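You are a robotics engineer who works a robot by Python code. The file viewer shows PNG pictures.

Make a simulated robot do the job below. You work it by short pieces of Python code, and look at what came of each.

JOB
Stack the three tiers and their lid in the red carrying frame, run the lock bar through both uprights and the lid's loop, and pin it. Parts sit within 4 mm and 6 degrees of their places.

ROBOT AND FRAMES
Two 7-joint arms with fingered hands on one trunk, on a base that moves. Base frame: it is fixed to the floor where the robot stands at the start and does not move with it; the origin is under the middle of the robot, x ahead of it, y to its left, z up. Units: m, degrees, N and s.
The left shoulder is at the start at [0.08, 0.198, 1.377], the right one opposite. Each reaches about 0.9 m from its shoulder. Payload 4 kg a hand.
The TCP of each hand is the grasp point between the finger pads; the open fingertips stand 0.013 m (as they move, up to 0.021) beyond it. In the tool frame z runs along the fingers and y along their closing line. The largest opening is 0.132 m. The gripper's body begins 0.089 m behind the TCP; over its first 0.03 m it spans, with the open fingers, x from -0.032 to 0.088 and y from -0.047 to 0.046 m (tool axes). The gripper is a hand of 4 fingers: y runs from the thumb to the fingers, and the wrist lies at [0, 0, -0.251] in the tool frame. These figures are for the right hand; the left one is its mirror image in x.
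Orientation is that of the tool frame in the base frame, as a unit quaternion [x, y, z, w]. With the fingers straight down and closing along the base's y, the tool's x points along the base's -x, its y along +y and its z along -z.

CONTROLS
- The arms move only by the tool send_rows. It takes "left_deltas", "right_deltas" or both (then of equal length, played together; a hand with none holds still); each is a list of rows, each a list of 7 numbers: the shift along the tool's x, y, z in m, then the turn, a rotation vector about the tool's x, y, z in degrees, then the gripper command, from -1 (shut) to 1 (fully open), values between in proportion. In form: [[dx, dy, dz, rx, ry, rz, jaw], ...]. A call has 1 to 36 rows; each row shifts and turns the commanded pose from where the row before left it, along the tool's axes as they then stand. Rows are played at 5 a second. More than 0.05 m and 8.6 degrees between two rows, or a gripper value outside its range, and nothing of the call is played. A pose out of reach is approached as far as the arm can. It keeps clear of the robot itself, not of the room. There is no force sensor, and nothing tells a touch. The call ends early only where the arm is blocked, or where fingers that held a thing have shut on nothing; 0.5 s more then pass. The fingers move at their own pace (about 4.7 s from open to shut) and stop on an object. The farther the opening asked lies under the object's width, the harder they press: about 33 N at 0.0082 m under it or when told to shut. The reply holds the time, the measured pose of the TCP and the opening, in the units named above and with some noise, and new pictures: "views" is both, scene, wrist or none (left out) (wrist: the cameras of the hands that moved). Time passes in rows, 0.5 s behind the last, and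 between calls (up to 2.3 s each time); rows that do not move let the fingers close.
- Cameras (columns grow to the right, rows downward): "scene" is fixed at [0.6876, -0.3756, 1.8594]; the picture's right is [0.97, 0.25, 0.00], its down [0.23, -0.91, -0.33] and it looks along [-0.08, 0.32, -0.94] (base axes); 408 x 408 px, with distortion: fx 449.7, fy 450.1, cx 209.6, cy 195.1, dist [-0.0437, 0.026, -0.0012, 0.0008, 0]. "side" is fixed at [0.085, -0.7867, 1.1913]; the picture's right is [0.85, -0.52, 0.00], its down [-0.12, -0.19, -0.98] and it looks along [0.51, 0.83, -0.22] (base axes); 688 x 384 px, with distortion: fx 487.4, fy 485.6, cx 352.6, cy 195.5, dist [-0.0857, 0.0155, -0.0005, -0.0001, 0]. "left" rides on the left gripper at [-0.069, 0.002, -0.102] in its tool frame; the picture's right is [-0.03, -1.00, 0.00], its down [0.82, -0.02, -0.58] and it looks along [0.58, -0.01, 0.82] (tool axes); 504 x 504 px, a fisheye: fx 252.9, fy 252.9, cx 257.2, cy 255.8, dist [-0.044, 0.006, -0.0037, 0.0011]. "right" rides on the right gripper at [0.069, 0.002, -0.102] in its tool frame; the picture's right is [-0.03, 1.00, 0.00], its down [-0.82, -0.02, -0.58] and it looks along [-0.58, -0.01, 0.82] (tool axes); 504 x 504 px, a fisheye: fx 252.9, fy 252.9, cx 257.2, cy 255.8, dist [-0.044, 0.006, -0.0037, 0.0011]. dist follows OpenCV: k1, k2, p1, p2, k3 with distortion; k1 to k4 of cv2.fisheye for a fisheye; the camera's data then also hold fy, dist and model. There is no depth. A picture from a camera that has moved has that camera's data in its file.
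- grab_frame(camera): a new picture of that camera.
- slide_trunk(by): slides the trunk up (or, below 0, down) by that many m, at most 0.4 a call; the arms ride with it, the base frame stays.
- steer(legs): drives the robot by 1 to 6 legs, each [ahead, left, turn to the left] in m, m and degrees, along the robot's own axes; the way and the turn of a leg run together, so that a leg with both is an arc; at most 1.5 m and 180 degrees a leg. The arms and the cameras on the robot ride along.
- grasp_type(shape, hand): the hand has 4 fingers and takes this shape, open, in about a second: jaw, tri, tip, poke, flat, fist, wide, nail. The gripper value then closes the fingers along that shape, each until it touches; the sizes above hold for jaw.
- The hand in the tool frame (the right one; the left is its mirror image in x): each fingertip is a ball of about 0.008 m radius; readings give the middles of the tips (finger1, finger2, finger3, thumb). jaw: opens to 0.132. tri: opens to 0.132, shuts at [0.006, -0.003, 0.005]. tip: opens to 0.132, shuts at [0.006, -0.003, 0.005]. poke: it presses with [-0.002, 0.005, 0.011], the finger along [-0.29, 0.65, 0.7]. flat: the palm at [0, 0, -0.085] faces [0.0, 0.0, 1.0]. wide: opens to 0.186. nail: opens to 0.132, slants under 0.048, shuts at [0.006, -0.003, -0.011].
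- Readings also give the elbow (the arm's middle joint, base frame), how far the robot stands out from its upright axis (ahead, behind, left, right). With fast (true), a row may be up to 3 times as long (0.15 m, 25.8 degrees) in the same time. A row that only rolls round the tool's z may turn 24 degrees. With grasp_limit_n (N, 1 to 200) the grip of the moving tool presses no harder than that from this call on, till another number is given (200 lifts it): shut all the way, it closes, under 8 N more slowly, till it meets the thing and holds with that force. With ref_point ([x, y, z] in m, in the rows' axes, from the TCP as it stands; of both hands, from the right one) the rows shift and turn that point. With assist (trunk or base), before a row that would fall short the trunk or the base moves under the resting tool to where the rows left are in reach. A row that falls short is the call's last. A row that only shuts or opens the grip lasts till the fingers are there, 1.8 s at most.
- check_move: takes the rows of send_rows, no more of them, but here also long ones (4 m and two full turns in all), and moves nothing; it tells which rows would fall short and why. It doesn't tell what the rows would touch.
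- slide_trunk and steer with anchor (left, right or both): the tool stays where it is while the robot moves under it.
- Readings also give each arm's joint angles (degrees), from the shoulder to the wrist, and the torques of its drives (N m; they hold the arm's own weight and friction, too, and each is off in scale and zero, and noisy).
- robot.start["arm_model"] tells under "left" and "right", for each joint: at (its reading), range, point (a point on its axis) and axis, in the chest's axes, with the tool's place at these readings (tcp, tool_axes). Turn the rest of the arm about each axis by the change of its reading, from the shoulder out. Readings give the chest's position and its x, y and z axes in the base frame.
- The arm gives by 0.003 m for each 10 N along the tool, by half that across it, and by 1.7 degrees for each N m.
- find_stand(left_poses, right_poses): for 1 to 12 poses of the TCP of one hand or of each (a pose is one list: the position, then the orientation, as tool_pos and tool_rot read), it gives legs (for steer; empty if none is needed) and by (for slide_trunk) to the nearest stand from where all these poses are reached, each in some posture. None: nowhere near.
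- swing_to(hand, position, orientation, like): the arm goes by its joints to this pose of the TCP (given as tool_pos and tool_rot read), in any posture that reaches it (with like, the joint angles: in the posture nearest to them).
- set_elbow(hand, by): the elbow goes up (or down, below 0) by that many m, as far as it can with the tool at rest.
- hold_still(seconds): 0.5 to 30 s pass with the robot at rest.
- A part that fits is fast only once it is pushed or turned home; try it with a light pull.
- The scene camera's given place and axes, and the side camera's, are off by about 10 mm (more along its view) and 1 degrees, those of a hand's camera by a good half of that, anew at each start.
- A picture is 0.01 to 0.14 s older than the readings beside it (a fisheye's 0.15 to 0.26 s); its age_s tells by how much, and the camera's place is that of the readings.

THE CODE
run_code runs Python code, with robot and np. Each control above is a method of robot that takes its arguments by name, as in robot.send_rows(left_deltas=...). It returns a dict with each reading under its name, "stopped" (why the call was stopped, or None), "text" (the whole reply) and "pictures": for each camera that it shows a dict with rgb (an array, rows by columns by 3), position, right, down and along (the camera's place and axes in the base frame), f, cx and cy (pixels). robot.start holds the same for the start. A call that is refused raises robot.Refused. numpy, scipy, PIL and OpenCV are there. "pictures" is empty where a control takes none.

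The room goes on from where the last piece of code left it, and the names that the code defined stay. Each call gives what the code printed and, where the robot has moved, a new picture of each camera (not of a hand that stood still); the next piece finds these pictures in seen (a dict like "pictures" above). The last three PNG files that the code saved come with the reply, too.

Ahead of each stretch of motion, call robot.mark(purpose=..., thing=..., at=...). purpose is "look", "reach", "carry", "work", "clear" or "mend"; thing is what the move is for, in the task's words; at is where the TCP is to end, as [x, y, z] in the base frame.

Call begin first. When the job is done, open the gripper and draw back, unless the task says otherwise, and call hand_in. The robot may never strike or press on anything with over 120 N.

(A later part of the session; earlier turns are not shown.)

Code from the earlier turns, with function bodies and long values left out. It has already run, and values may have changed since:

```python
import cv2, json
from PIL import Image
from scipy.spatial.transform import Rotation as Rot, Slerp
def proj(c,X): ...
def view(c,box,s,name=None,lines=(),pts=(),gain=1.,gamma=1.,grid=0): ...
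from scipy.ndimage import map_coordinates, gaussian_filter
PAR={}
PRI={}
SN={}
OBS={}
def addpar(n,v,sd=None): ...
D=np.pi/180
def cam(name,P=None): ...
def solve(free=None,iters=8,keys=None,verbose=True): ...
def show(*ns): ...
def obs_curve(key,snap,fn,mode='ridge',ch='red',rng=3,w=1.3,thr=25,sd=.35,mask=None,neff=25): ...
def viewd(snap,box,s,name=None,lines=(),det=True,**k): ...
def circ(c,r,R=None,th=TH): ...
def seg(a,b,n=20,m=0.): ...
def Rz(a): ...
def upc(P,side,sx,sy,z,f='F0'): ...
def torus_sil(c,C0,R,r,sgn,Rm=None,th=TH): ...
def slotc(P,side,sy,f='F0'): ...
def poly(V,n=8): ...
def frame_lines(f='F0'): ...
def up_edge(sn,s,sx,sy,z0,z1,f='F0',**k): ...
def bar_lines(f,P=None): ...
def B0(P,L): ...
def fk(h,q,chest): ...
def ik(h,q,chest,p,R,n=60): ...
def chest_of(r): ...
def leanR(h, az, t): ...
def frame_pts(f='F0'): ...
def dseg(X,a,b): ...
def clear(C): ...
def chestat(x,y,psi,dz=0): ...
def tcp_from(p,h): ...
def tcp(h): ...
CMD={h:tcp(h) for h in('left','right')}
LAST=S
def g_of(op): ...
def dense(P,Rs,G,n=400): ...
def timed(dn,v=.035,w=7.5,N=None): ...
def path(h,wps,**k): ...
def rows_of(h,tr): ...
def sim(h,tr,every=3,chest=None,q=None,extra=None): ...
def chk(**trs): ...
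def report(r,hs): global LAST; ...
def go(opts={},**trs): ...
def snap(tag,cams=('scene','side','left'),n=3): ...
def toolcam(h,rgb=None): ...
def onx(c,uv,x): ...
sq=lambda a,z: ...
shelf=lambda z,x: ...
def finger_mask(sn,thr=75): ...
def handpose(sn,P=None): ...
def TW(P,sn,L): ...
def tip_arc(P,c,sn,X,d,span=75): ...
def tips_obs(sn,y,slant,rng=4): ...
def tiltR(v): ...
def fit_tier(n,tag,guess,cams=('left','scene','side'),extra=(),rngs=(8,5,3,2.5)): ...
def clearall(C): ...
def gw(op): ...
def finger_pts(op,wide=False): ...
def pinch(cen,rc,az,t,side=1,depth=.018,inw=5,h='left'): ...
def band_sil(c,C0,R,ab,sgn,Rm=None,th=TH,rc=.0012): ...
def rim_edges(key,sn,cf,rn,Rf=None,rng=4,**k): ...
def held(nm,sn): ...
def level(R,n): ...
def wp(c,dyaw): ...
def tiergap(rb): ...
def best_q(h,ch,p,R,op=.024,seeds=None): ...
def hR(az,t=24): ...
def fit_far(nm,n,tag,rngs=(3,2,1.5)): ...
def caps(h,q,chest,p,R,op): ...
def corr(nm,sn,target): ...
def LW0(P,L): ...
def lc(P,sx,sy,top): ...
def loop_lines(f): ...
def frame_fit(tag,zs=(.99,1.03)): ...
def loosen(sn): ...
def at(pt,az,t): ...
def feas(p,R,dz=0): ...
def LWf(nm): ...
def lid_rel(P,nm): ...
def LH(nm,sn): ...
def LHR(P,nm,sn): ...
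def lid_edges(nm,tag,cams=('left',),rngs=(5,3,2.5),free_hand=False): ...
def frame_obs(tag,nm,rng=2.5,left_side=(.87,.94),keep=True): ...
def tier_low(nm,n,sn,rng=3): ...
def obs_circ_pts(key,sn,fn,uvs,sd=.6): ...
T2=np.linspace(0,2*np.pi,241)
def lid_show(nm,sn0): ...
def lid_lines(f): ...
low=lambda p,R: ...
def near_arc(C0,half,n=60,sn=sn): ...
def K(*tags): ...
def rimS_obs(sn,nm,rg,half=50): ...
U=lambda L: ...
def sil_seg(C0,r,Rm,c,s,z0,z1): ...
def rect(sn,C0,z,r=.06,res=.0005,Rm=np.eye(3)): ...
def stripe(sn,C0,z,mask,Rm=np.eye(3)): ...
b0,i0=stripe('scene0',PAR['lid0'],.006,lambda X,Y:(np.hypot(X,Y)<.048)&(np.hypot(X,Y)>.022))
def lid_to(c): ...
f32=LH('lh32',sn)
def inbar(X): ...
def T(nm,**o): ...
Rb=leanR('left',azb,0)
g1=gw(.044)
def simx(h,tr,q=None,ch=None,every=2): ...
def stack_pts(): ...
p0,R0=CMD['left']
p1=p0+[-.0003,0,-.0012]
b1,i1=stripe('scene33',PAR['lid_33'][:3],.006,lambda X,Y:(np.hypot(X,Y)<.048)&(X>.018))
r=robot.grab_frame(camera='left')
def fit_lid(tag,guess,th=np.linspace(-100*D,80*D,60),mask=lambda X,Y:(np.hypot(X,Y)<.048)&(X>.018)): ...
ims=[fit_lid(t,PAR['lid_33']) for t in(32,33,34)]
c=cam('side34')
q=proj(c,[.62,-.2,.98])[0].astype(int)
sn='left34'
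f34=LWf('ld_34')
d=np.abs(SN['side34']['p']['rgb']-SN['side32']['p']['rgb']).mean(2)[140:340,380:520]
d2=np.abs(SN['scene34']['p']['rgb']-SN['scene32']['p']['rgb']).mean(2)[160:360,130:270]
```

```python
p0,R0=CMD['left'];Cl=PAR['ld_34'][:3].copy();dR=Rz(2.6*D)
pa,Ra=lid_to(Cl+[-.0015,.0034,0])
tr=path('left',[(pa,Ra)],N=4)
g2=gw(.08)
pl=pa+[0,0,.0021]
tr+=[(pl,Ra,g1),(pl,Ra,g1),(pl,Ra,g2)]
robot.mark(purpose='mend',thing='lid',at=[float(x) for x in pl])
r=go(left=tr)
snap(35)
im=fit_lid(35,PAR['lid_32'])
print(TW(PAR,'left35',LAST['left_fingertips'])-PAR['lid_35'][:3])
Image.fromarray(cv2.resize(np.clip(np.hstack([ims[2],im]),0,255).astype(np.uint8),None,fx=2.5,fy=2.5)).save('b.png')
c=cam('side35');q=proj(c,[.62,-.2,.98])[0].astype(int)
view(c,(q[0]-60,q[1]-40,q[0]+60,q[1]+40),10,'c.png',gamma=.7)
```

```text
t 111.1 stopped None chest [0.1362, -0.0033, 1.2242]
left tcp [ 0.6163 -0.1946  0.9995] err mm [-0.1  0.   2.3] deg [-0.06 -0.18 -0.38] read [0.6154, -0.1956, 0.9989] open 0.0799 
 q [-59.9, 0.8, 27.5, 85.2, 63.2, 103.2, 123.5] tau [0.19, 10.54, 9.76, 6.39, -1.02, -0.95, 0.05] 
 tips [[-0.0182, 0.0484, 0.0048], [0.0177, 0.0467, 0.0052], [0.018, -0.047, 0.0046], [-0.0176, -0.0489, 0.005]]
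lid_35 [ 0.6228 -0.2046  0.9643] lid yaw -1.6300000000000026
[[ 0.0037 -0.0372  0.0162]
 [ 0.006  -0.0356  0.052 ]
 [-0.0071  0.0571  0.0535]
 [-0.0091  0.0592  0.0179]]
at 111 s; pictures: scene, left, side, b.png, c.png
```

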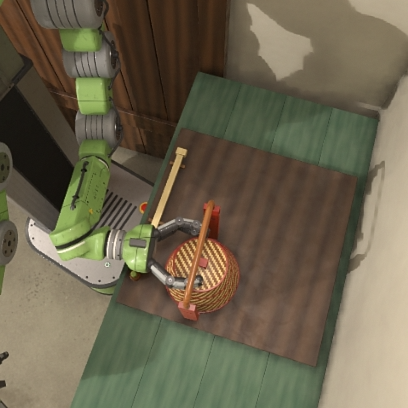

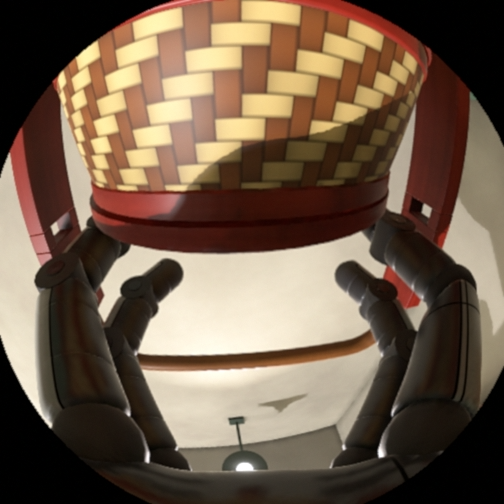

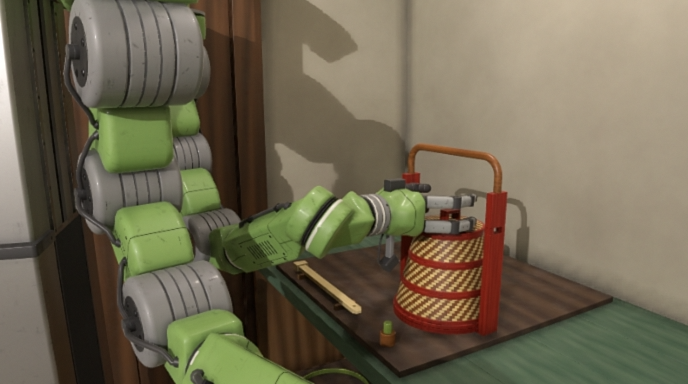

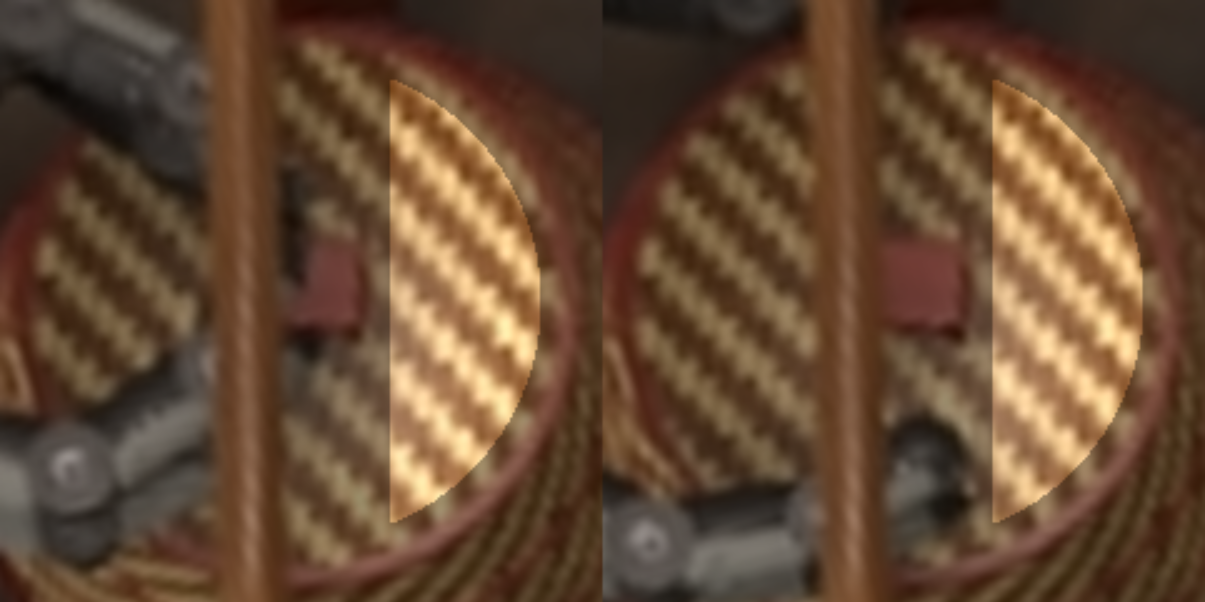

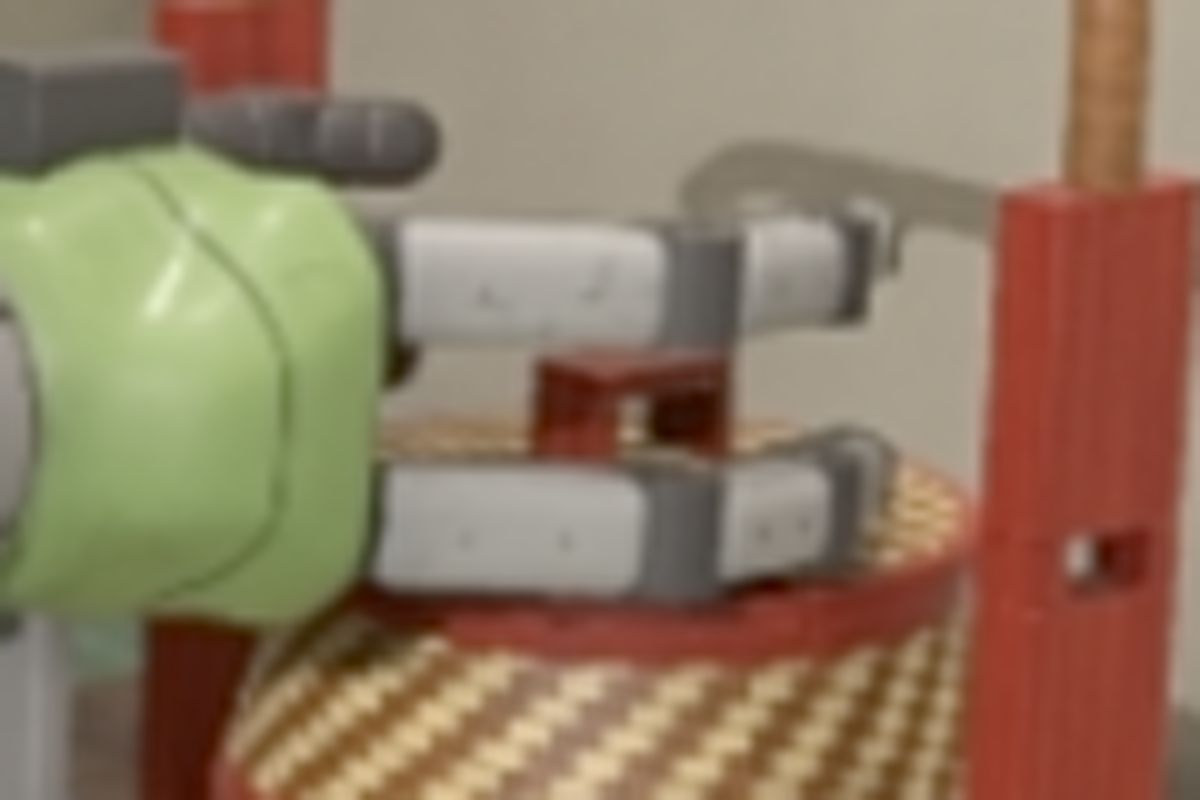

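```python
sn='left35';loosen(sn)
for rg in(4,2.5,2):
    k=dict(rng=rg,thr=12,f='F3')
    up_edge(sn,-1,-1,-1,.955,.995,**k);up_edge(sn,-1,1,1,.93,.99,**k);up_edge(sn,1,-1,1,.93,1.005,**k);up_edge(sn,1,1,-1,.955,.99,**k)
    rimS_obs(sn,'S_34',rg*1.5);OBS.pop('rimtopS_'+sn,None)
    solve(free=['n_'+sn],keys=K(35))
ph,Rh=handpose(sn);off=ph-CMD['left'][0];print(off,Rot.from_matrix(Rh@CMD['left'][1].T).as_rotvec()/D)
Cl=np.array([.6225,-.2047,.9643]);yl=-1.65*D
print(TW(PAR,sn,LAST['left_fingertips'])-Cl)
addpar('ld_35',np.r_[Cl,0,0,yl]);f35=LWf('ld_35')
c=cam('side35');q=proj(c,[.62,-.2,.98])[0].astype(int)
view(c,(q[0]-30,q[1]-20,q[0]+30,q[1]+20),20,'c.png',gamma=.7,lines=loop_lines(f35))
g3=gw(.046);tipL=np.array([-.018,.031,.005])
d=np.array([-.41,.91,0]);corner=Cl+Rz(yl)@[.0147,-.0086,.0195]
def tip_at(X): return X-Rh@tipL-off
R0=CMD['left'][1]
wA=(tip_at(corner-d*.012),R0,g3);wB=(tip_at(corner-d*(.008-.0042)),R0,g3)
print(CMD['left'][0],wA[0],wB[0]);simx('left',[wA,wB],every=1)
```

```text
iters 3 rms 0.32 worst [('rimlowS_left35', 0.6), ('up1-11_left35', 0.4), ('up-1-1-1_left35', 0.2), ('up-111_left35', 0.2), ('up11-1_left35', 0.2)]
iters 1 rms 0.36 worst [('rimlowS_left35', 0.8), ('up1-11_left35', 0.4), ('up-1-1-1_left35', 0.2), ('up-111_left35', 0.2), ('up11-1_left35', 0.2)]
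iters 1 rms 0.3 worst [('rimlowS_left35', 0.5), ('up1-11_left35', 0.4), ('up-1-1-1_left35', 0.2), ('up-111_left35', 0.2), ('up11-1_left35', 0.2)]
[-0.     -0.0018  0.0011] [-0.1761 -0.0286 -0.406 ]
[[ 0.004  -0.039   0.015 ]
 [ 0.0064 -0.0374  0.0508]
 [-0.0067  0.0554  0.0521]
 [-0.0087  0.0574  0.0166]]
[ 0.6164 -0.1947  0.9972] [ 0.6339 -0.1928  1.0013] [ 0.6305 -0.1854  1.0013]
0 [ 0.634 -0.193  1.001] [-57   2  27  85  66 100 124] 0.0 {'neck': 28, 'body': 23, 'cam': 17, 'f0': 4, 'f1': 6, 'f2': 13} ('ymax', np.float64(0.235)) elb [0.3  0.05 0.93]
1 [ 0.631 -0.185  1.001] [-57   0  28  86  66 101 123] 0.0 {'neck': 30, 'body': 25, 'cam': 20, 'f0': 5, 'f1': 4, 'f2': 14} ('ymax', np.float64(0.236)) elb [0.3  0.06 0.92]
at 111 s; pictures: c.png
```

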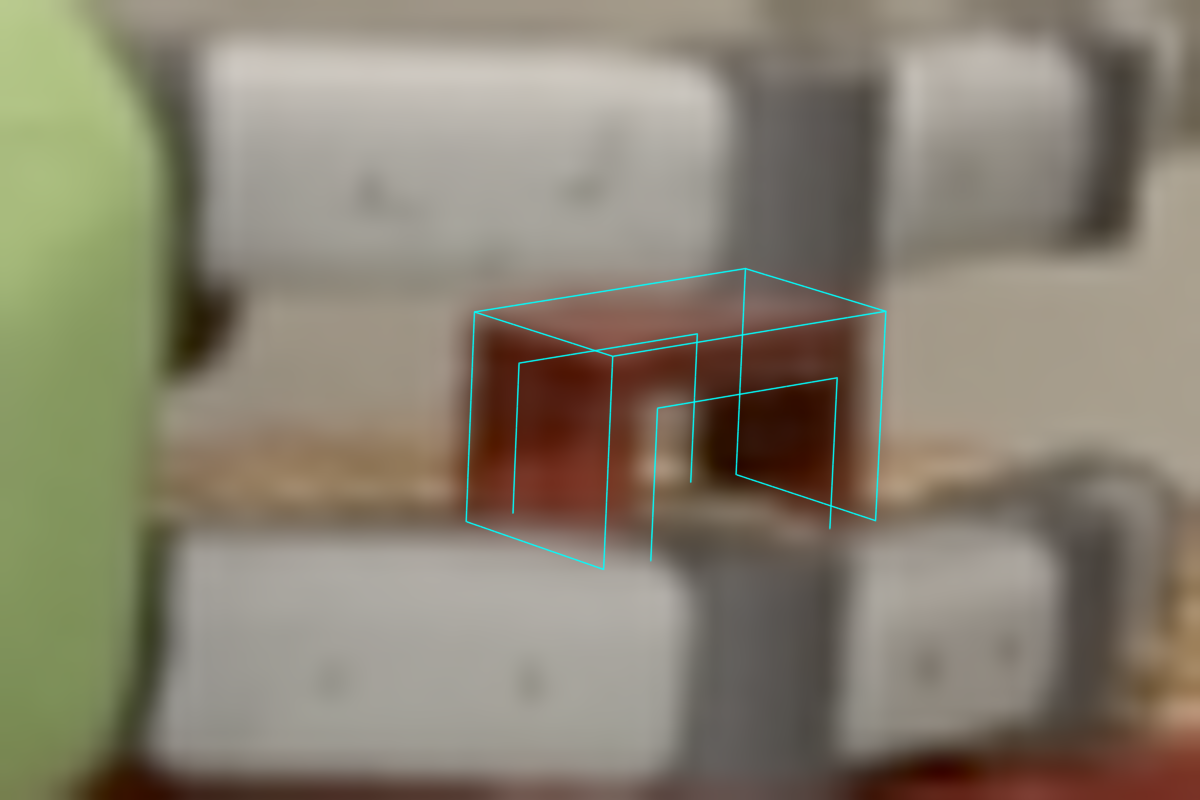

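```python
trA=[(p,R,g3) for p,R,g in path('left',[wA],N=6)]
trB=[(wA[0]+(wB[0]-wA[0])*s,R0,g3) for s in(.25,.55,.8,1.)]
robot.mark(purpose='mend',thing='lid',at=[float(x) for x in wB[0]])
r=go(left=trA+trB)
snap(36)
im2=fit_lid(36,PAR['lid_32'],th=np.linspace(-30*D,80*D,50),mask=lambda X,Y:(np.hypot(X,Y)<.048)&(X>.025)&(Y>-.01))
print(TW(PAR,'left36',LAST['left_fingertips'])-PAR['lid_36'][:3])
Image.fromarray(cv2.resize(np.clip(np.hstack([im,im2]),0,255).astype(np.uint8),None,fx=2.5,fy=2.5)).save('b.png')
view(cam('left36'),(0,0,504,504),3,'a.png',gamma=.7)
```

```text
t 113.4 stopped None chest [0.1362, -0.0016, 1.2236]
left tcp [ 0.6314 -0.1843  1.0012] err mm [ 0.8  1.1 -0.1] deg [-0.12 -0.14 -0.35] read [0.629, -0.1857, 1.003] open 0.0463 
 q [-57.6, -0.2, 27.9, 86.6, 65.5, 100.6, 123.5] tau [0.27, 9.98, 9.77, 6.57, -1.02, -0.94, 0.03] 
 tips [[-0.0176, 0.031, 0.0064], [0.018, 0.0309, 0.0052], [0.0177, -0.0297, 0.0051], [-0.0183, -0.0303, 0.0057]]
lid_36 [ 0.6232 -0.1992  0.9642] lid yaw 0.7700000000000031
[[ 0.0176 -0.0149  0.0187]
 [ 0.0185 -0.0151  0.0543]
 [ 0.0103  0.045   0.0547]
 [ 0.0086  0.0458  0.0187]]
at 113 s; pictures: scene, left, side, b.png, a.png
```

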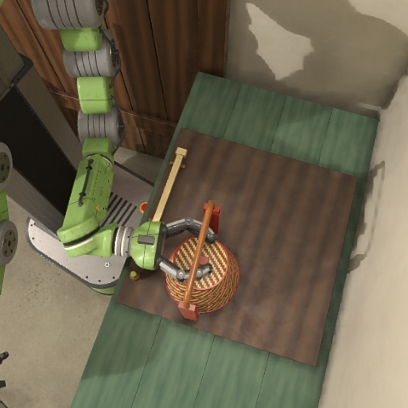

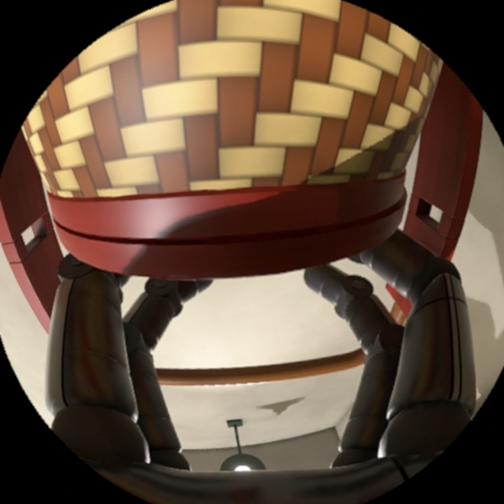

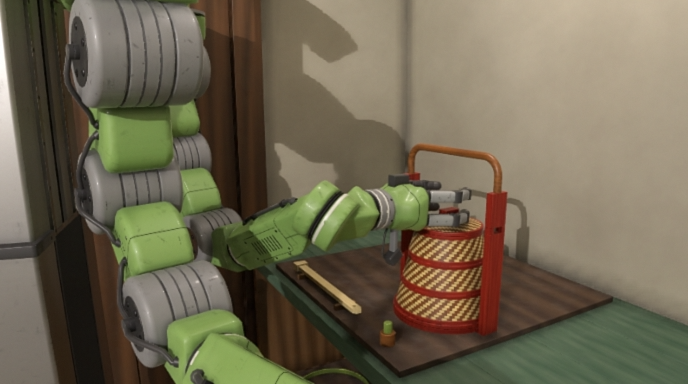

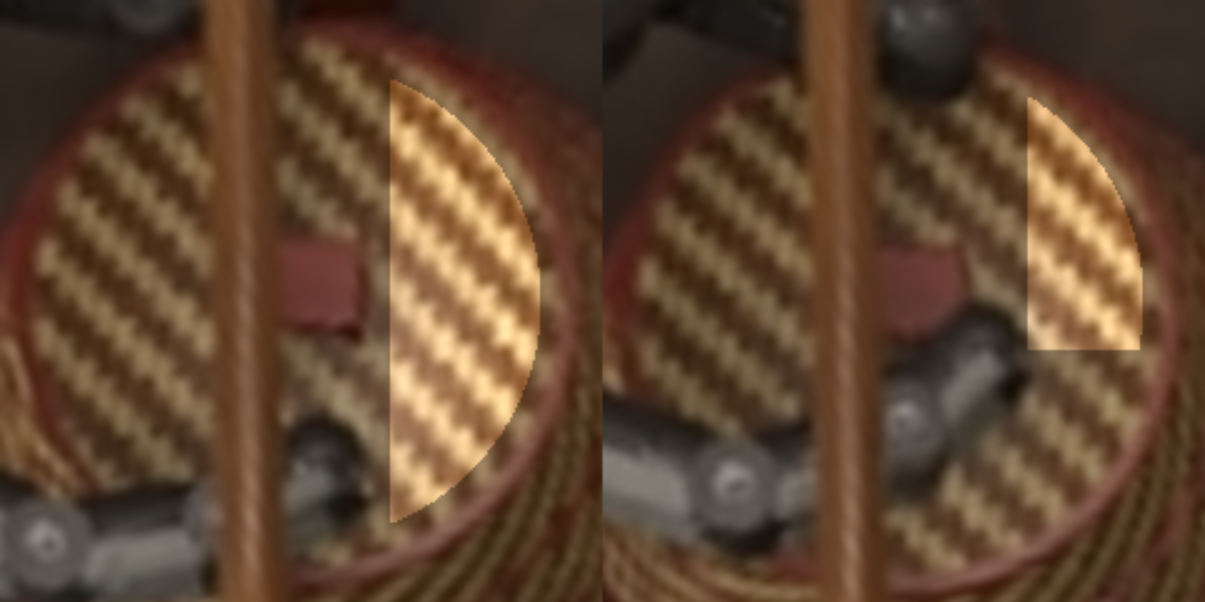

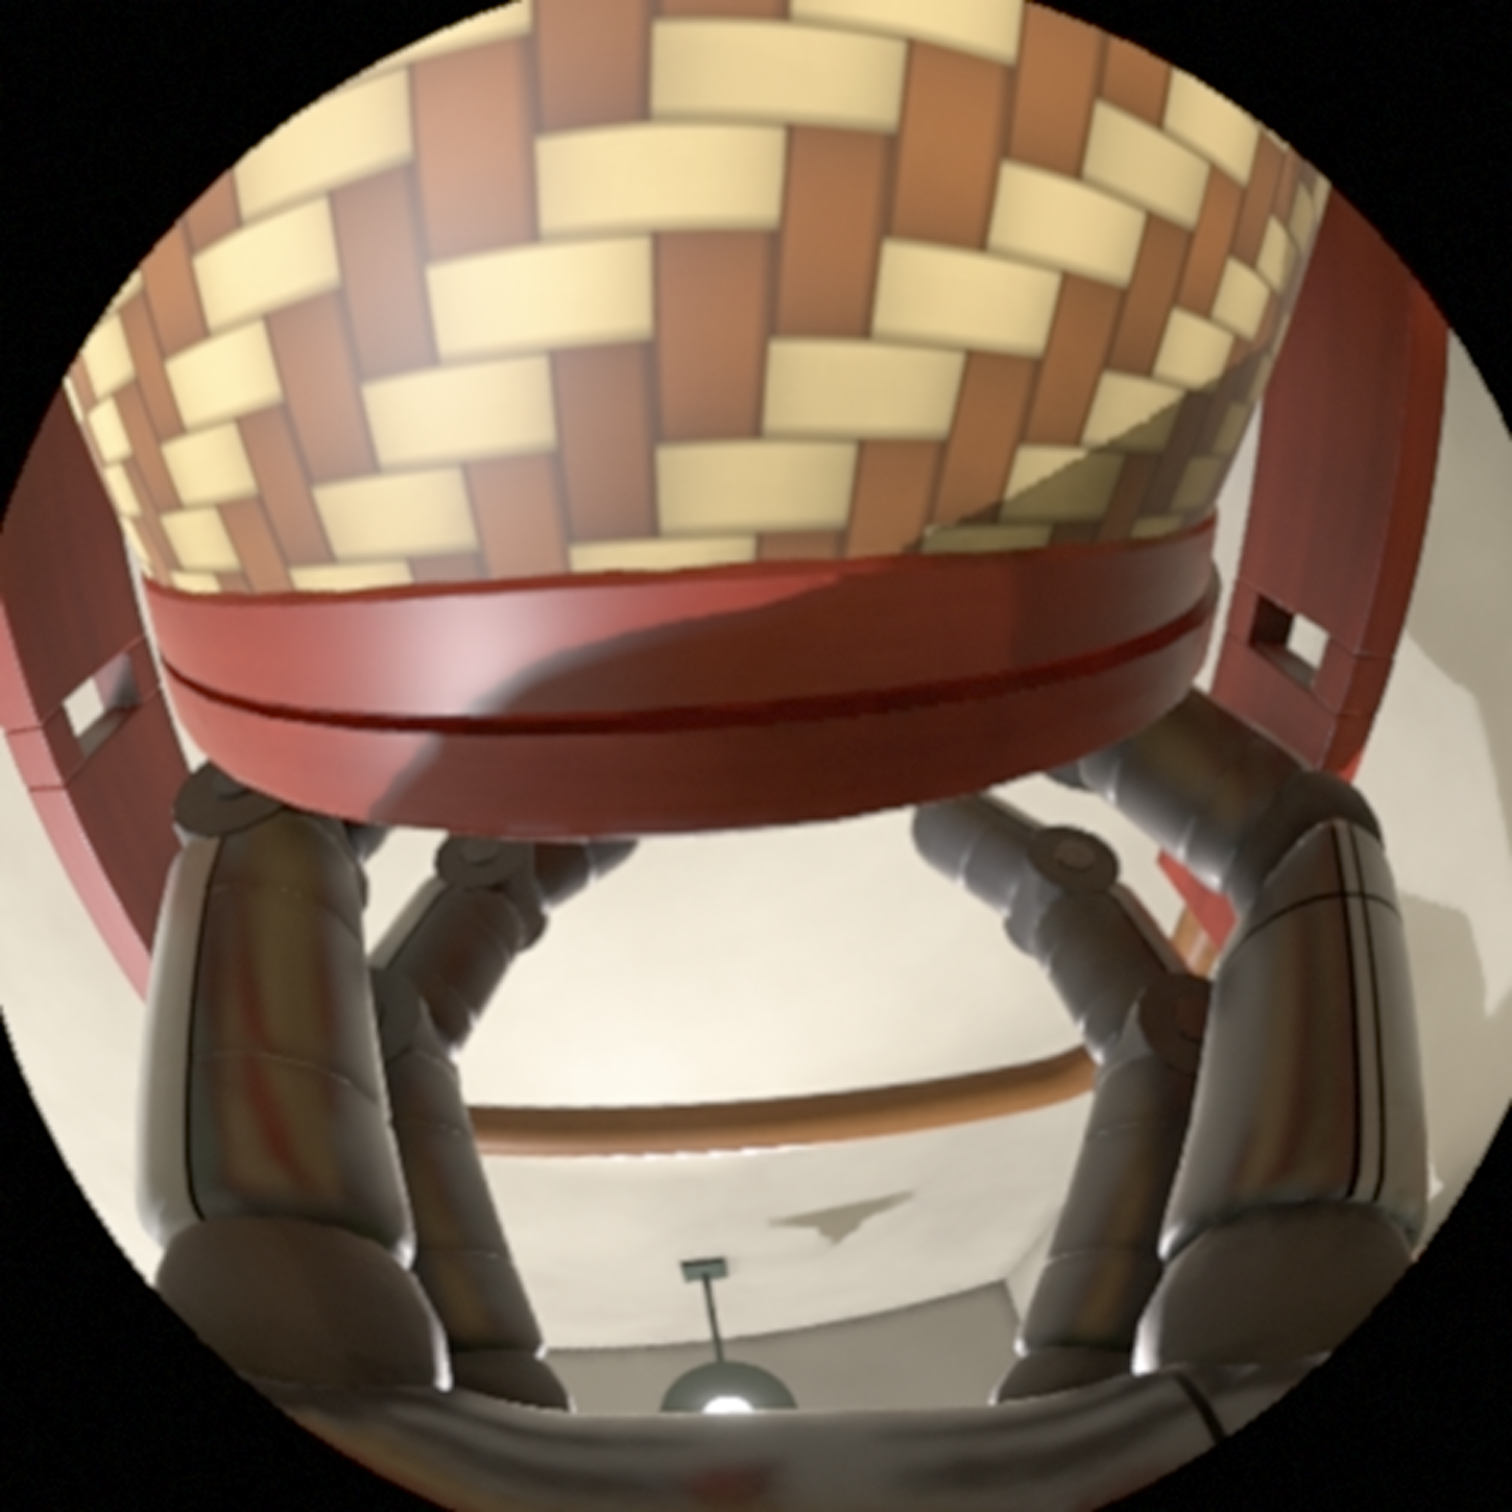

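```python
sn='left36';loosen(sn)
addpar('S_36',PAR['S_32'],[.003,.003,.0004,.004,.004]);addpar('F4',PAR['F3'],[.002,.002,.02]);addpar('ld_36',np.r_[PAR['lid_36'][:3],0,0,0],[.003,.003,.0005,.01,.01,.001]);f36=LWf('ld_36')
obs_circ_pts('Slow_left36',sn,lambda P,c:circ(P['S_36'][:3]-[0,0,P['Sro'][1]],P['Sro'][0],tiltR(P['S_36'][3:]),np.linspace(115*D,245*D,200)),U([(190,591),(300,592),(450,581),(600,572),(765,561),(930,553),(1100,542),(1180,529)]),sd=.8)
obs_circ_pts('band36',sn,lambda P,c:f36(P,circ([0,0,-P['lro'][2]],P['lro'][0],th=T2)),U([(765,721),(560,732),(400,729),(220,700),(1000,690),(1150,653),(1220,590)]),sd=.8)
obs_circ_pts('bandtop36',sn,lambda P,c:f36(P,circ([0,0,P['lro'][2]],P['lro'][1],th=T2)),U([(765,829),(660,838),(900,808),(1030,777)]),sd=.8)
for rg in(4,2.5,2):
    k=dict(rng=rg,thr=12,f='F4')
    up_edge(sn,-1,-1,-1,.975,1.02,**k);up_edge(sn,-1,1,1,.97,.995,**k);up_edge(sn,1,-1,1,.95,1.0,**k);up_edge(sn,1,1,-1,.955,.99,**k)
    for s in(-1,1):
        obs_curve(f'Ssil{s}_left36',sn,lambda P,c,s=s:sil_seg(P['S_36'][:3],P['Sro'][0],tiltR(P['S_36'][3:]),c,s,-.0025,.0),mode='edge',ch='G',rng=rg*1.5,thr=15,neff=3)
    obs_curve('lid_scene36','scene36',lambda P,c:f36(P,circ([0,0,0],P['rlid'][0],th=np.linspace(-100*D,60*D,50))),rng=rg*.7,thr=20)
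    frame_obs(36,'F4',rng=2)
    OBS.pop('up11-1_side36',None)
    solve(free=['n_'+sn,'S_36','ld_36','F4'],keys=K(36))
show('F3','F4','S_32','S_34','S_36','ld_34','ld_36')
print(handpose(sn)[0]-CMD['left'][0])
from scipy.optimize import minimize
def lid_track(sa,Ca,ya,sb,Cb,yb,mask):
    A,X,Y=rect(sa,Ca,.007,Rm=Rz(ya*D));m=mask(X,Y);a=gaussian_filter(A.mean(2),1)-gaussian_filter(A.mean(2),12)
    def cost(v):
        B=rect(sb,Cb+[v[0]*1e-3,v[1]*1e-3,0],.007,Rm=Rz((yb+v[2])*D))[0].mean(2);b=gaussian_filter(B,1)-gaussian_filter(B,12)
        return -np.corrcoef(a[m],b[m])[0,1]
    o=minimize(cost,[0,0,0],method='Nelder-Mead',options=dict(initial_simplex=np.r_[np.zeros((1,3)),np.eye(3)*.7],xatol=.02))
    return Cb[:2]+o.x[:2]*1e-3,yb+o.x[2],o.fun
mk=lambda X,Y:(np.hypot(X,Y)<.055)&(((X>.022)&(Y>0))|((X<-.025)&(Y>-.01)&(Y<.02))|((X>.03)))
print(lid_track('scene0',PAR['lid0'],PAR['lyaw'][0]/D,'scene32',PAR['lid_32'][:3],181,mk))
print(lid_track('scene0',PAR['lid0'],PAR['lyaw'][0]/D,'scene35',PAR['lid_35'][:3],178.4,mk))
print(lid_track('scene0',PAR['lid0'],PAR['lyaw'][0]/D,'scene36',PAR['ld_36'][:3],181,mk))
S=PAR['S_36'];SL=[circ(S[:3]+[0,0,z],.056,tiltR(S[3:])) for z in(-.0033,.0033)]
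LL=[f36(PAR,circ([0,0,z],r)) for r,z in[(PAR['lro'][0],-PAR['lro'][2]),(PAR['lro'][1],PAR['lro'][2])]]
viewd(sn,(0,100,504,350),3,'a.png',lines=frame_lines('F4')+SL+LL,gamma=.7)
def diffim(a,b):
    d=np.abs(SN[f'side{a}']['p']['rgb']-SN[f'side{b}']['p']['rgb']).mean(2)[140:340,380:520]
    d2=np.abs(SN[f'scene{a}']['p']['rgb']-SN[f'scene{b}']['p']['rgb']).mean(2)[160:360,130:270]
    Image.fromarray(cv2.resize(np.clip(np.hstack([d,d2])*5,0,255).astype(np.uint8),None,fx=4,fy=4,interpolation=cv2.INTER_NEAREST)).save('d.png')
diffim(35,36)
```

```text
iters 5 rms 0.5428571428571428 worst [('band36', 1.6), ('lid_scene36', 1.0), ('tray_scene36', 0.9), ('up1-11_side36', 0.8), ('bandtop36', 0.7), ('up111_scene36', 0.7), ('up1-11_left36', 0.4), ('Slow_left36', 0.3)]
iters 4 rms 0.6500000000000001 worst [('band36', 1.5), ('up-111_left36', 1.1), ('tray_scene36', 1.0), ('up11-1_left36', 1.0), ('lid_scene36', 0.9), ('bandtop36', 0.9), ('up1-11_left36', 0.9), ('up1-11_side36', 0.9)]
iters 1 rms 0.6000000000000001 worst [('band36', 1.5), ('tray_scene36', 1.0), ('up11-1_left36', 1.0), ('lid_scene36', 0.9), ('bandtop36', 0.9), ('up-111_left36', 0.8), ('up1-11_left36', 0.8), ('up1-11_side36', 0.8)]
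F3 [ 0.6211 -0.2017  0.0223] +- [0.0001 0.0001 0.0016]
F4 [ 0.621  -0.2018  0.019 ] +- [0.0001 0.0001 0.0016]
S_32 [ 0.6223 -0.2016  0.9581 -0.0005 -0.0003] +- [0.0005 0.0005 0.0004 0.0034 0.0039]
S_34 [ 0.6222 -0.2041  0.9581 -0.      0.001 ] +- [0.0002 0.0003 0.0003 0.003  0.0037]
S_36 [ 0.6248 -0.2004  0.9582 -0.0008  0.0013] +- [0.0002 0.0003 0.0003 0.0032 0.0037]
ld_34 [ 0.6223 -0.2049  0.9642  0.0104  0.0007  0.    ] +- [0.0002 0.0002 0.0004 0.005  0.007  0.001 ]
ld_36 [ 0.6237 -0.2009  0.9639  0.0114 -0.0113 -0.    ] +- [0.0002 0.0002 0.0004 0.0051 0.0072 0.001 ]
[ 0.0027 -0.0012  0.0015]
(array([ 0.6204, -0.2021]), np.float64(181.47194014009227), np.float64(-0.6415160658210896))
(array([ 0.6215, -0.2046]), np.float64(178.7204362958058), np.float64(-0.8682370649656697))
(array([ 0.622 , -0.2009]), np.float64(181.47629491813217), np.float64(-0.7778075511392196))
at 113 s; pictures: a.png, d.png
```

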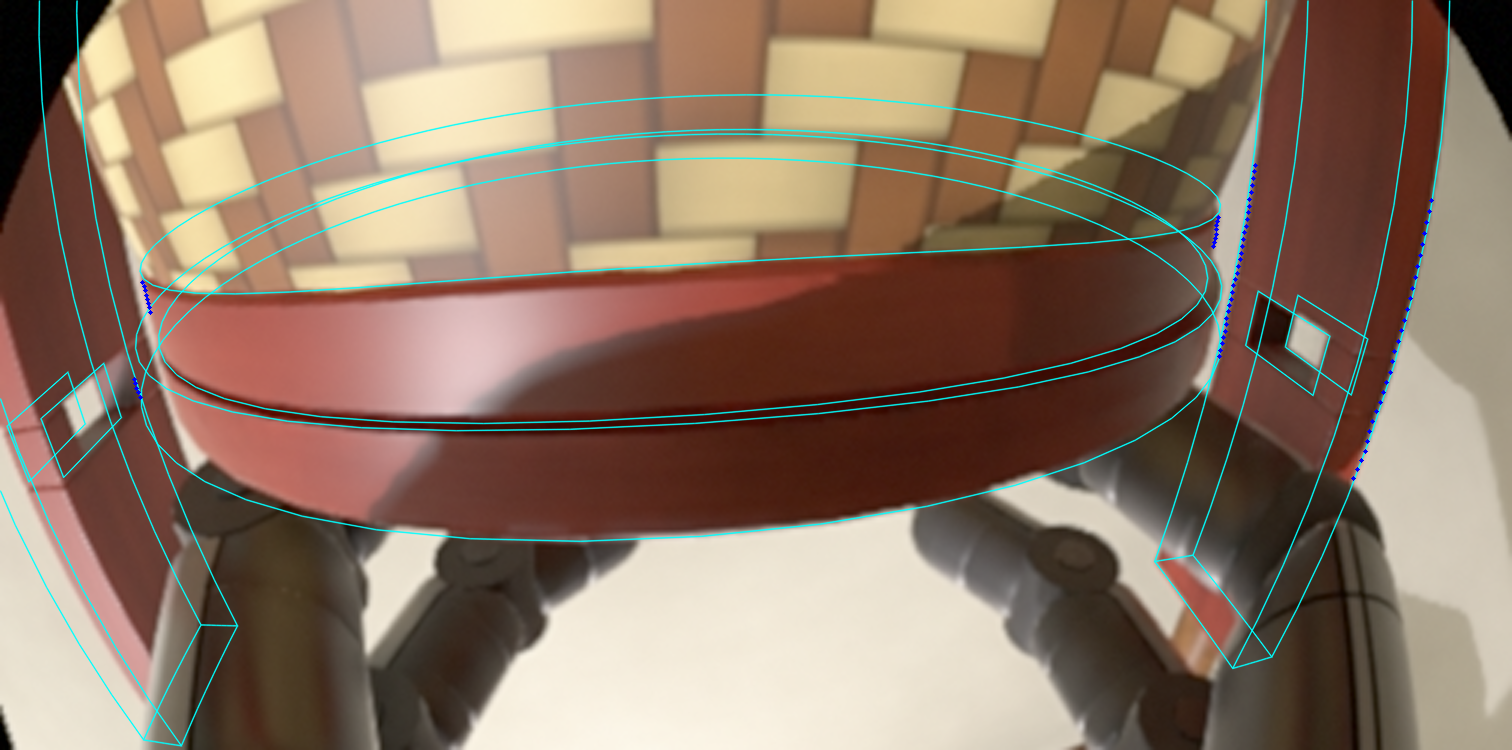

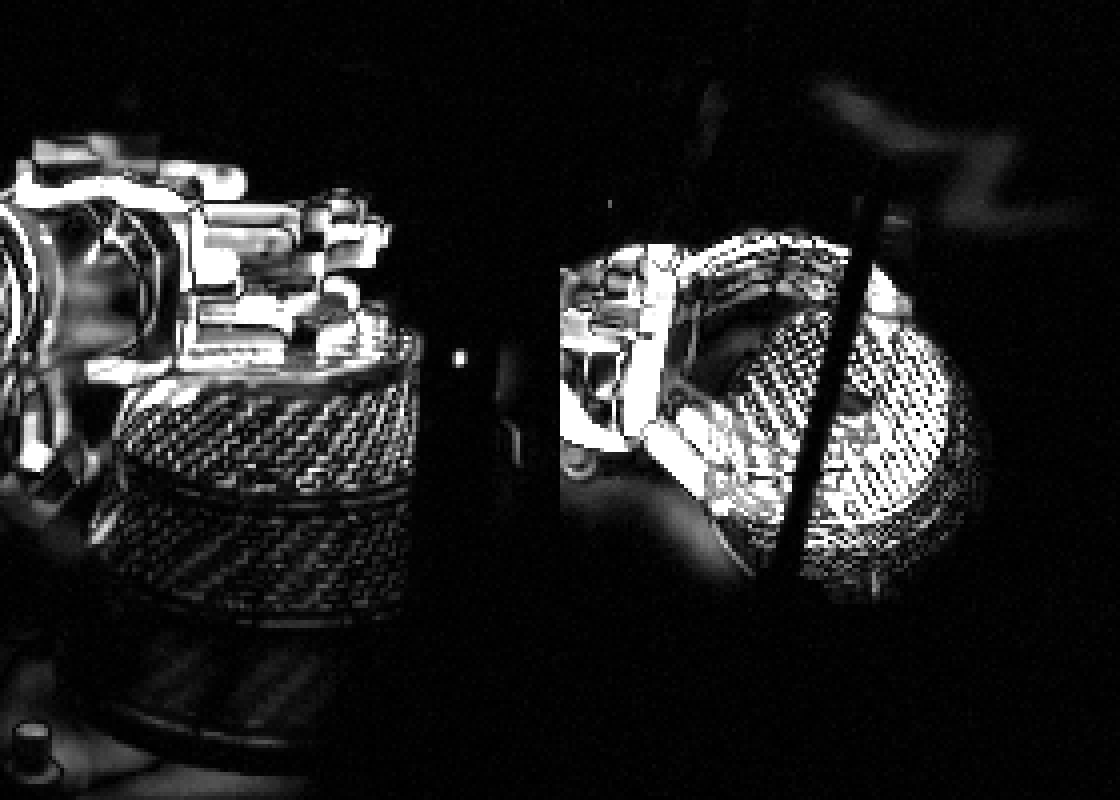

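```python
sn='left36'
for k_ in K('left36'):
    if k_.startswith('up'): OBS.pop(k_)
PAR['n_left36'][:]=0;PAR['F4']=PAR['F3'].copy();PRI['F4']=(PAR['F3'].copy(),np.array([.0001,.0001,.001]))
obs_circ_pts('eA_left36',sn,lambda P,c:seg(upc(P,-1,-1,-1,.96,'F4'),upc(P,-1,-1,-1,1.03,'F4'),30),U([(8,735),(29,790),(90,915),(140,992)]),sd=.6)
obs_circ_pts('eB_left36',sn,lambda P,c:seg(upc(P,-1,1,1,.96,'F4'),upc(P,-1,1,1,1.03,'F4'),30),U([(146,630),(163,688),(187,758)]),sd=.6)
for rg in(4,2.5,2):
    solve(free=['n_'+sn,'S_36','ld_36','F4'],keys=K(36),verbose=False)
    k=dict(rng=rg,thr=12,f='F4')
    up_edge(sn,-1,-1,-1,.98,1.02,**k);up_edge(sn,1,-1,1,.95,1.0,**k);up_edge(sn,1,1,-1,.955,.99,**k)
solve(free=['n_'+sn,'S_36','ld_36','F4'],keys=K(36))
show('F4','S_36','ld_36');print(handpose(sn)[0]-CMD['left'][0],PAR['n_left36'])
S=PAR['S_36'];SL=[circ(S[:3]+[0,0,z],.056,tiltR(S[3:])) for z in(-.0033,.0033)]
LL=[f36(PAR,circ([0,0,z],r)) for r,z in[(PAR['lro'][0],-PAR['lro'][2]),(PAR['lro'][1],PAR['lro'][2])]]
viewd(sn,(0,100,504,350),3,'a.png',lines=frame_lines('F4')+SL+LL,gamma=.7)
```

```text
iters 0 rms 0.5157894736842105 worst [('eA_left36', 1.2), ('bandtop36', 1.1), ('lid_scene36', 1.0), ('tray_scene36', 1.0), ('up1-11_side36', 0.9), ('band36', 0.8), ('up111_scene36', 0.6), ('eB_left36', 0.6)]
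F4 [ 0.6212 -0.2017  0.0217] +- [0.0001 0.0001 0.0008]
S_36 [ 0.6221 -0.2018  0.9579  0.0005 -0.0004] +- [0.0001 0.0003 0.0003 0.0031 0.0037]
ld_36 [ 0.623  -0.201   0.9642  0.0059 -0.0014  0.    ] +- [0.0002 0.0002 0.0004 0.0051 0.0071 0.001 ]
[ 0.0001 -0.0031  0.0013] [-0.0038  0.0018 -0.0003 -0.0005 -0.0015 -0.0006]
at 113 s; pictures: a.png
```

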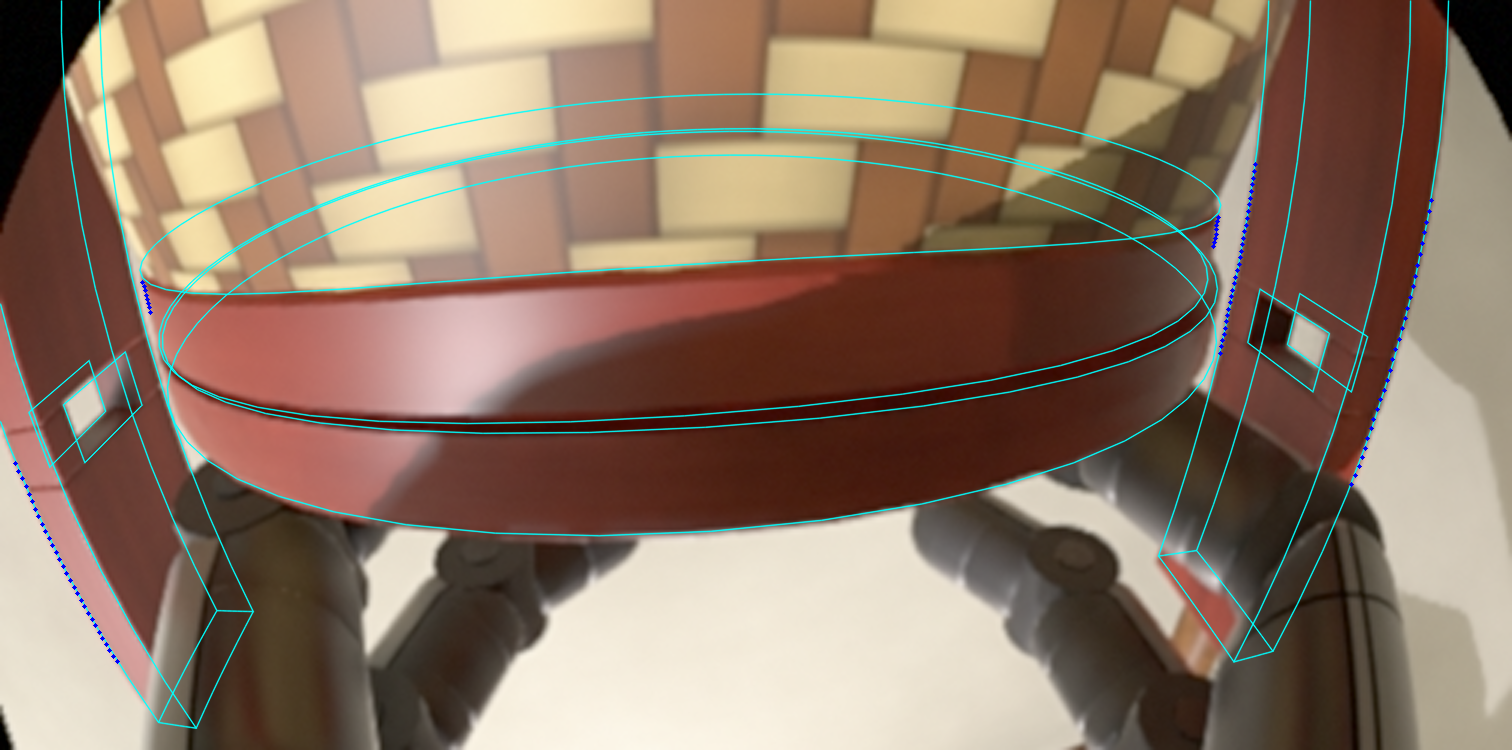

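```python
p0,R0=CMD['left'];g1=gw(.046)
pb=B0(PAR,[0,.219-.029,.005])
w=[(p0+[-.003,-.010,.004],R0,g1),(p0+[-.035,-.017,.009],R0,g1),(p0+[-.07,-.015,.011],leanR('left',184,87),g1),([.51,-.14,1.0],leanR('left',160,65),g1),([.487,-.02,.925],leanR('left',115,25),g1),(pb+[0,0,.027],Rb,gw(.04))]
tr=[(p0+[-.0005,-.004,.0015],R0,g1)]+[(w[0][0],R0,g1)]
sv=CMD['left'];CMD['left']=tr[-1][:2];tr+=path('left',w[1:]);CMD['left']=sv
print(len(tr));q=simx('left',tr);chk(left=tr)
# bar still in place?
d=np.abs(SN['scene36']['p']['rgb']-SN['scene0']['p']['rgb']).mean(2)[145:220,150:190];print('bar diff',d.mean(),d.max())
```

```text
24
0 [ 0.63  -0.189  1.003] [-58   1  28  85  65 101 123] 0.0 {'neck': 31, 'body': 27, 'cam': 21, 'f0': 6, 'f1': 6, 'f2': 15} ('ymax', np.float64(0.237)) elb [0.3  0.06 0.93]
2 [ 0.617 -0.198  1.007] [-60   2  28  85  63 104 122] 0.0 {'neck': 45, 'body': 41, 'cam': 35, 'f0': 10, 'f1': 15, 'f2': 21} ('ymax', np.float64(0.237)) elb [0.3  0.05 0.93]
4 [ 0.562 -0.201  1.012] [-67  -3  30  90  59 108 119] 0.0 {'f0': 24, 'f1': 34} ('ymax', np.float64(0.246)) elb [0.28 0.07 0.92]
6 [ 0.532 -0.181  1.009] [-70 -15  36 104  71 108 108] 0.0 {'f0': 37} ('ymax', np.float64(0.279)) elb [0.27 0.11 0.92]
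8 [ 0.513 -0.148  1.002] [-68 -27  40 119  86 109  98] 0.0 {} ('ymax', np.float64(0.312)) elb [0.27 0.17 0.92]
10 [ 0.504 -0.12   0.992] [-61 -35  44 129 103 111  83] 0.0 {} ('ymax', np.float64(0.332)) elb [0.26 0.2  0.93]
12 [ 0.496 -0.09   0.976] [-47 -42  48 133 121 115  65] 0.0 {} ('ymax', np.float64(0.337)) elb [0.24 0.22 0.94]
14 [ 0.491 -0.061  0.956] [-30 -47  54 131 137 124  41] 0.0 {} ('ymax', np.float64(0.325)) elb [0.22 0.21 0.95]
16 [ 0.488 -0.032  0.934] [-15 -53  66 121 141 137  15] 0.0 {} ('ymax', np.float64(0.307)) elb [0.21 0.2  0.97]
18 [ 0.486 -0.003  0.911] [-10 -60  80 107 136 146  -7] 0.0 {} ('ymax', np.float64(0.301)) elb [0.22 0.19 0.99]
20 [0.486 0.025 0.885] [-10 -64  87  97 126 150 -24] 0.0 {} ('ymax', np.float64(0.303)) elb [0.22 0.19 1.01]
22 [0.486 0.048 0.862] [-11 -64  89  90 117 153 -37] 0.0 {} ('ymax', np.float64(0.306)) elb [0.23 0.19 1.01]
23 [0.486 0.052 0.857] [-12 -64  90  89 116 152 -39] 0.0 {} ('ymax', np.float64(0.307)) elb [0.23 0.19 1.01]
every row is in reach
left fingertips at the last pose, as now bent (base frame): [[0.455, 0.07, 0.851], [0.453, 0.034, 0.852], [0.514, 0.031, 0.852], [0.517, 0.068, 0.852]]
bar diff 13.457811 79.333336
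at 113 s; pictures: scene, side
```

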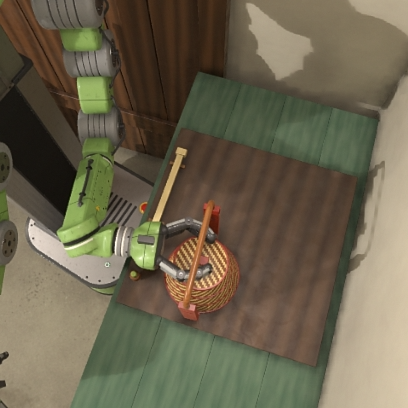

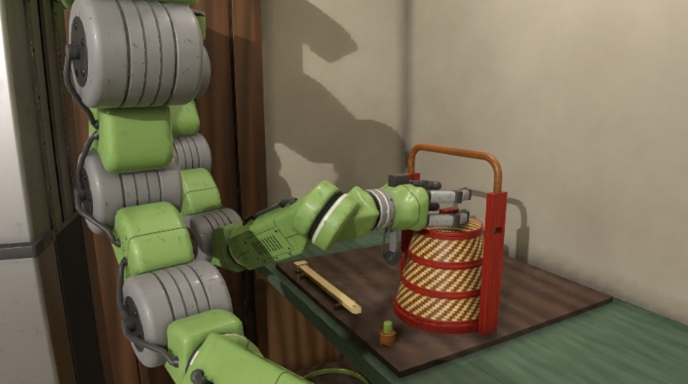

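```python
robot.mark(purpose='reach',thing='lock bar',at=[float(x) for x in tr[-1][0]])
r=go(left=tr)
snap(37)
im3=fit_lid(37,PAR['ld_36'],th=np.linspace(-100*D,260*D,120),mask=lambda X,Y:(np.hypot(X,Y)<.048)&((X>.02)|(X<-.022)))
print(lid_track('scene0',PAR['lid0'],PAR['lyaw'][0]/D,'scene37',PAR['ld_36'][:3],181,mk))
view(cam('left37'),(0,0,504,504),3,'a.png',gamma=.8,lines=bar_lines(B0))
c=cam('side37');q=proj(c,[.62,-.2,.98])[0].astype(int)
view(c,(q[0]-60,q[1]-40,q[0]+60,q[1]+40),12,'c.png',gamma=.7)
```

```text
t 119.2 stopped None chest [0.1367, -0.0013, 1.2225]
left tcp [0.4872 0.0518 0.8564] err mm [ 1.6 -0.3 -0.4] deg [-0.25 -0.16 -0.16] read [0.4854, 0.0506, 0.857] open 0.0383 
 q [-11.8, -61.2, 86.0, 91.5, 112.6, 156.7, -42.5] tau [-0.26, 2.13, 9.08, 6.06, -0.02, -0.16, 0.1] 
 tips [[-0.0182, 0.0279, 0.0047], [0.0183, 0.0285, 0.0057], [0.018, -0.0277, 0.0054], [-0.018, -0.0278, 0.0059]]
lid_37 [ 0.622  -0.2009  0.9645] lid yaw 1.4699999999999989
(array([ 0.622, -0.201]), np.float64(181.52434769056885), np.float64(-0.9119346510734901))
at 119 s; pictures: scene, left, side, a.png, c.png
```

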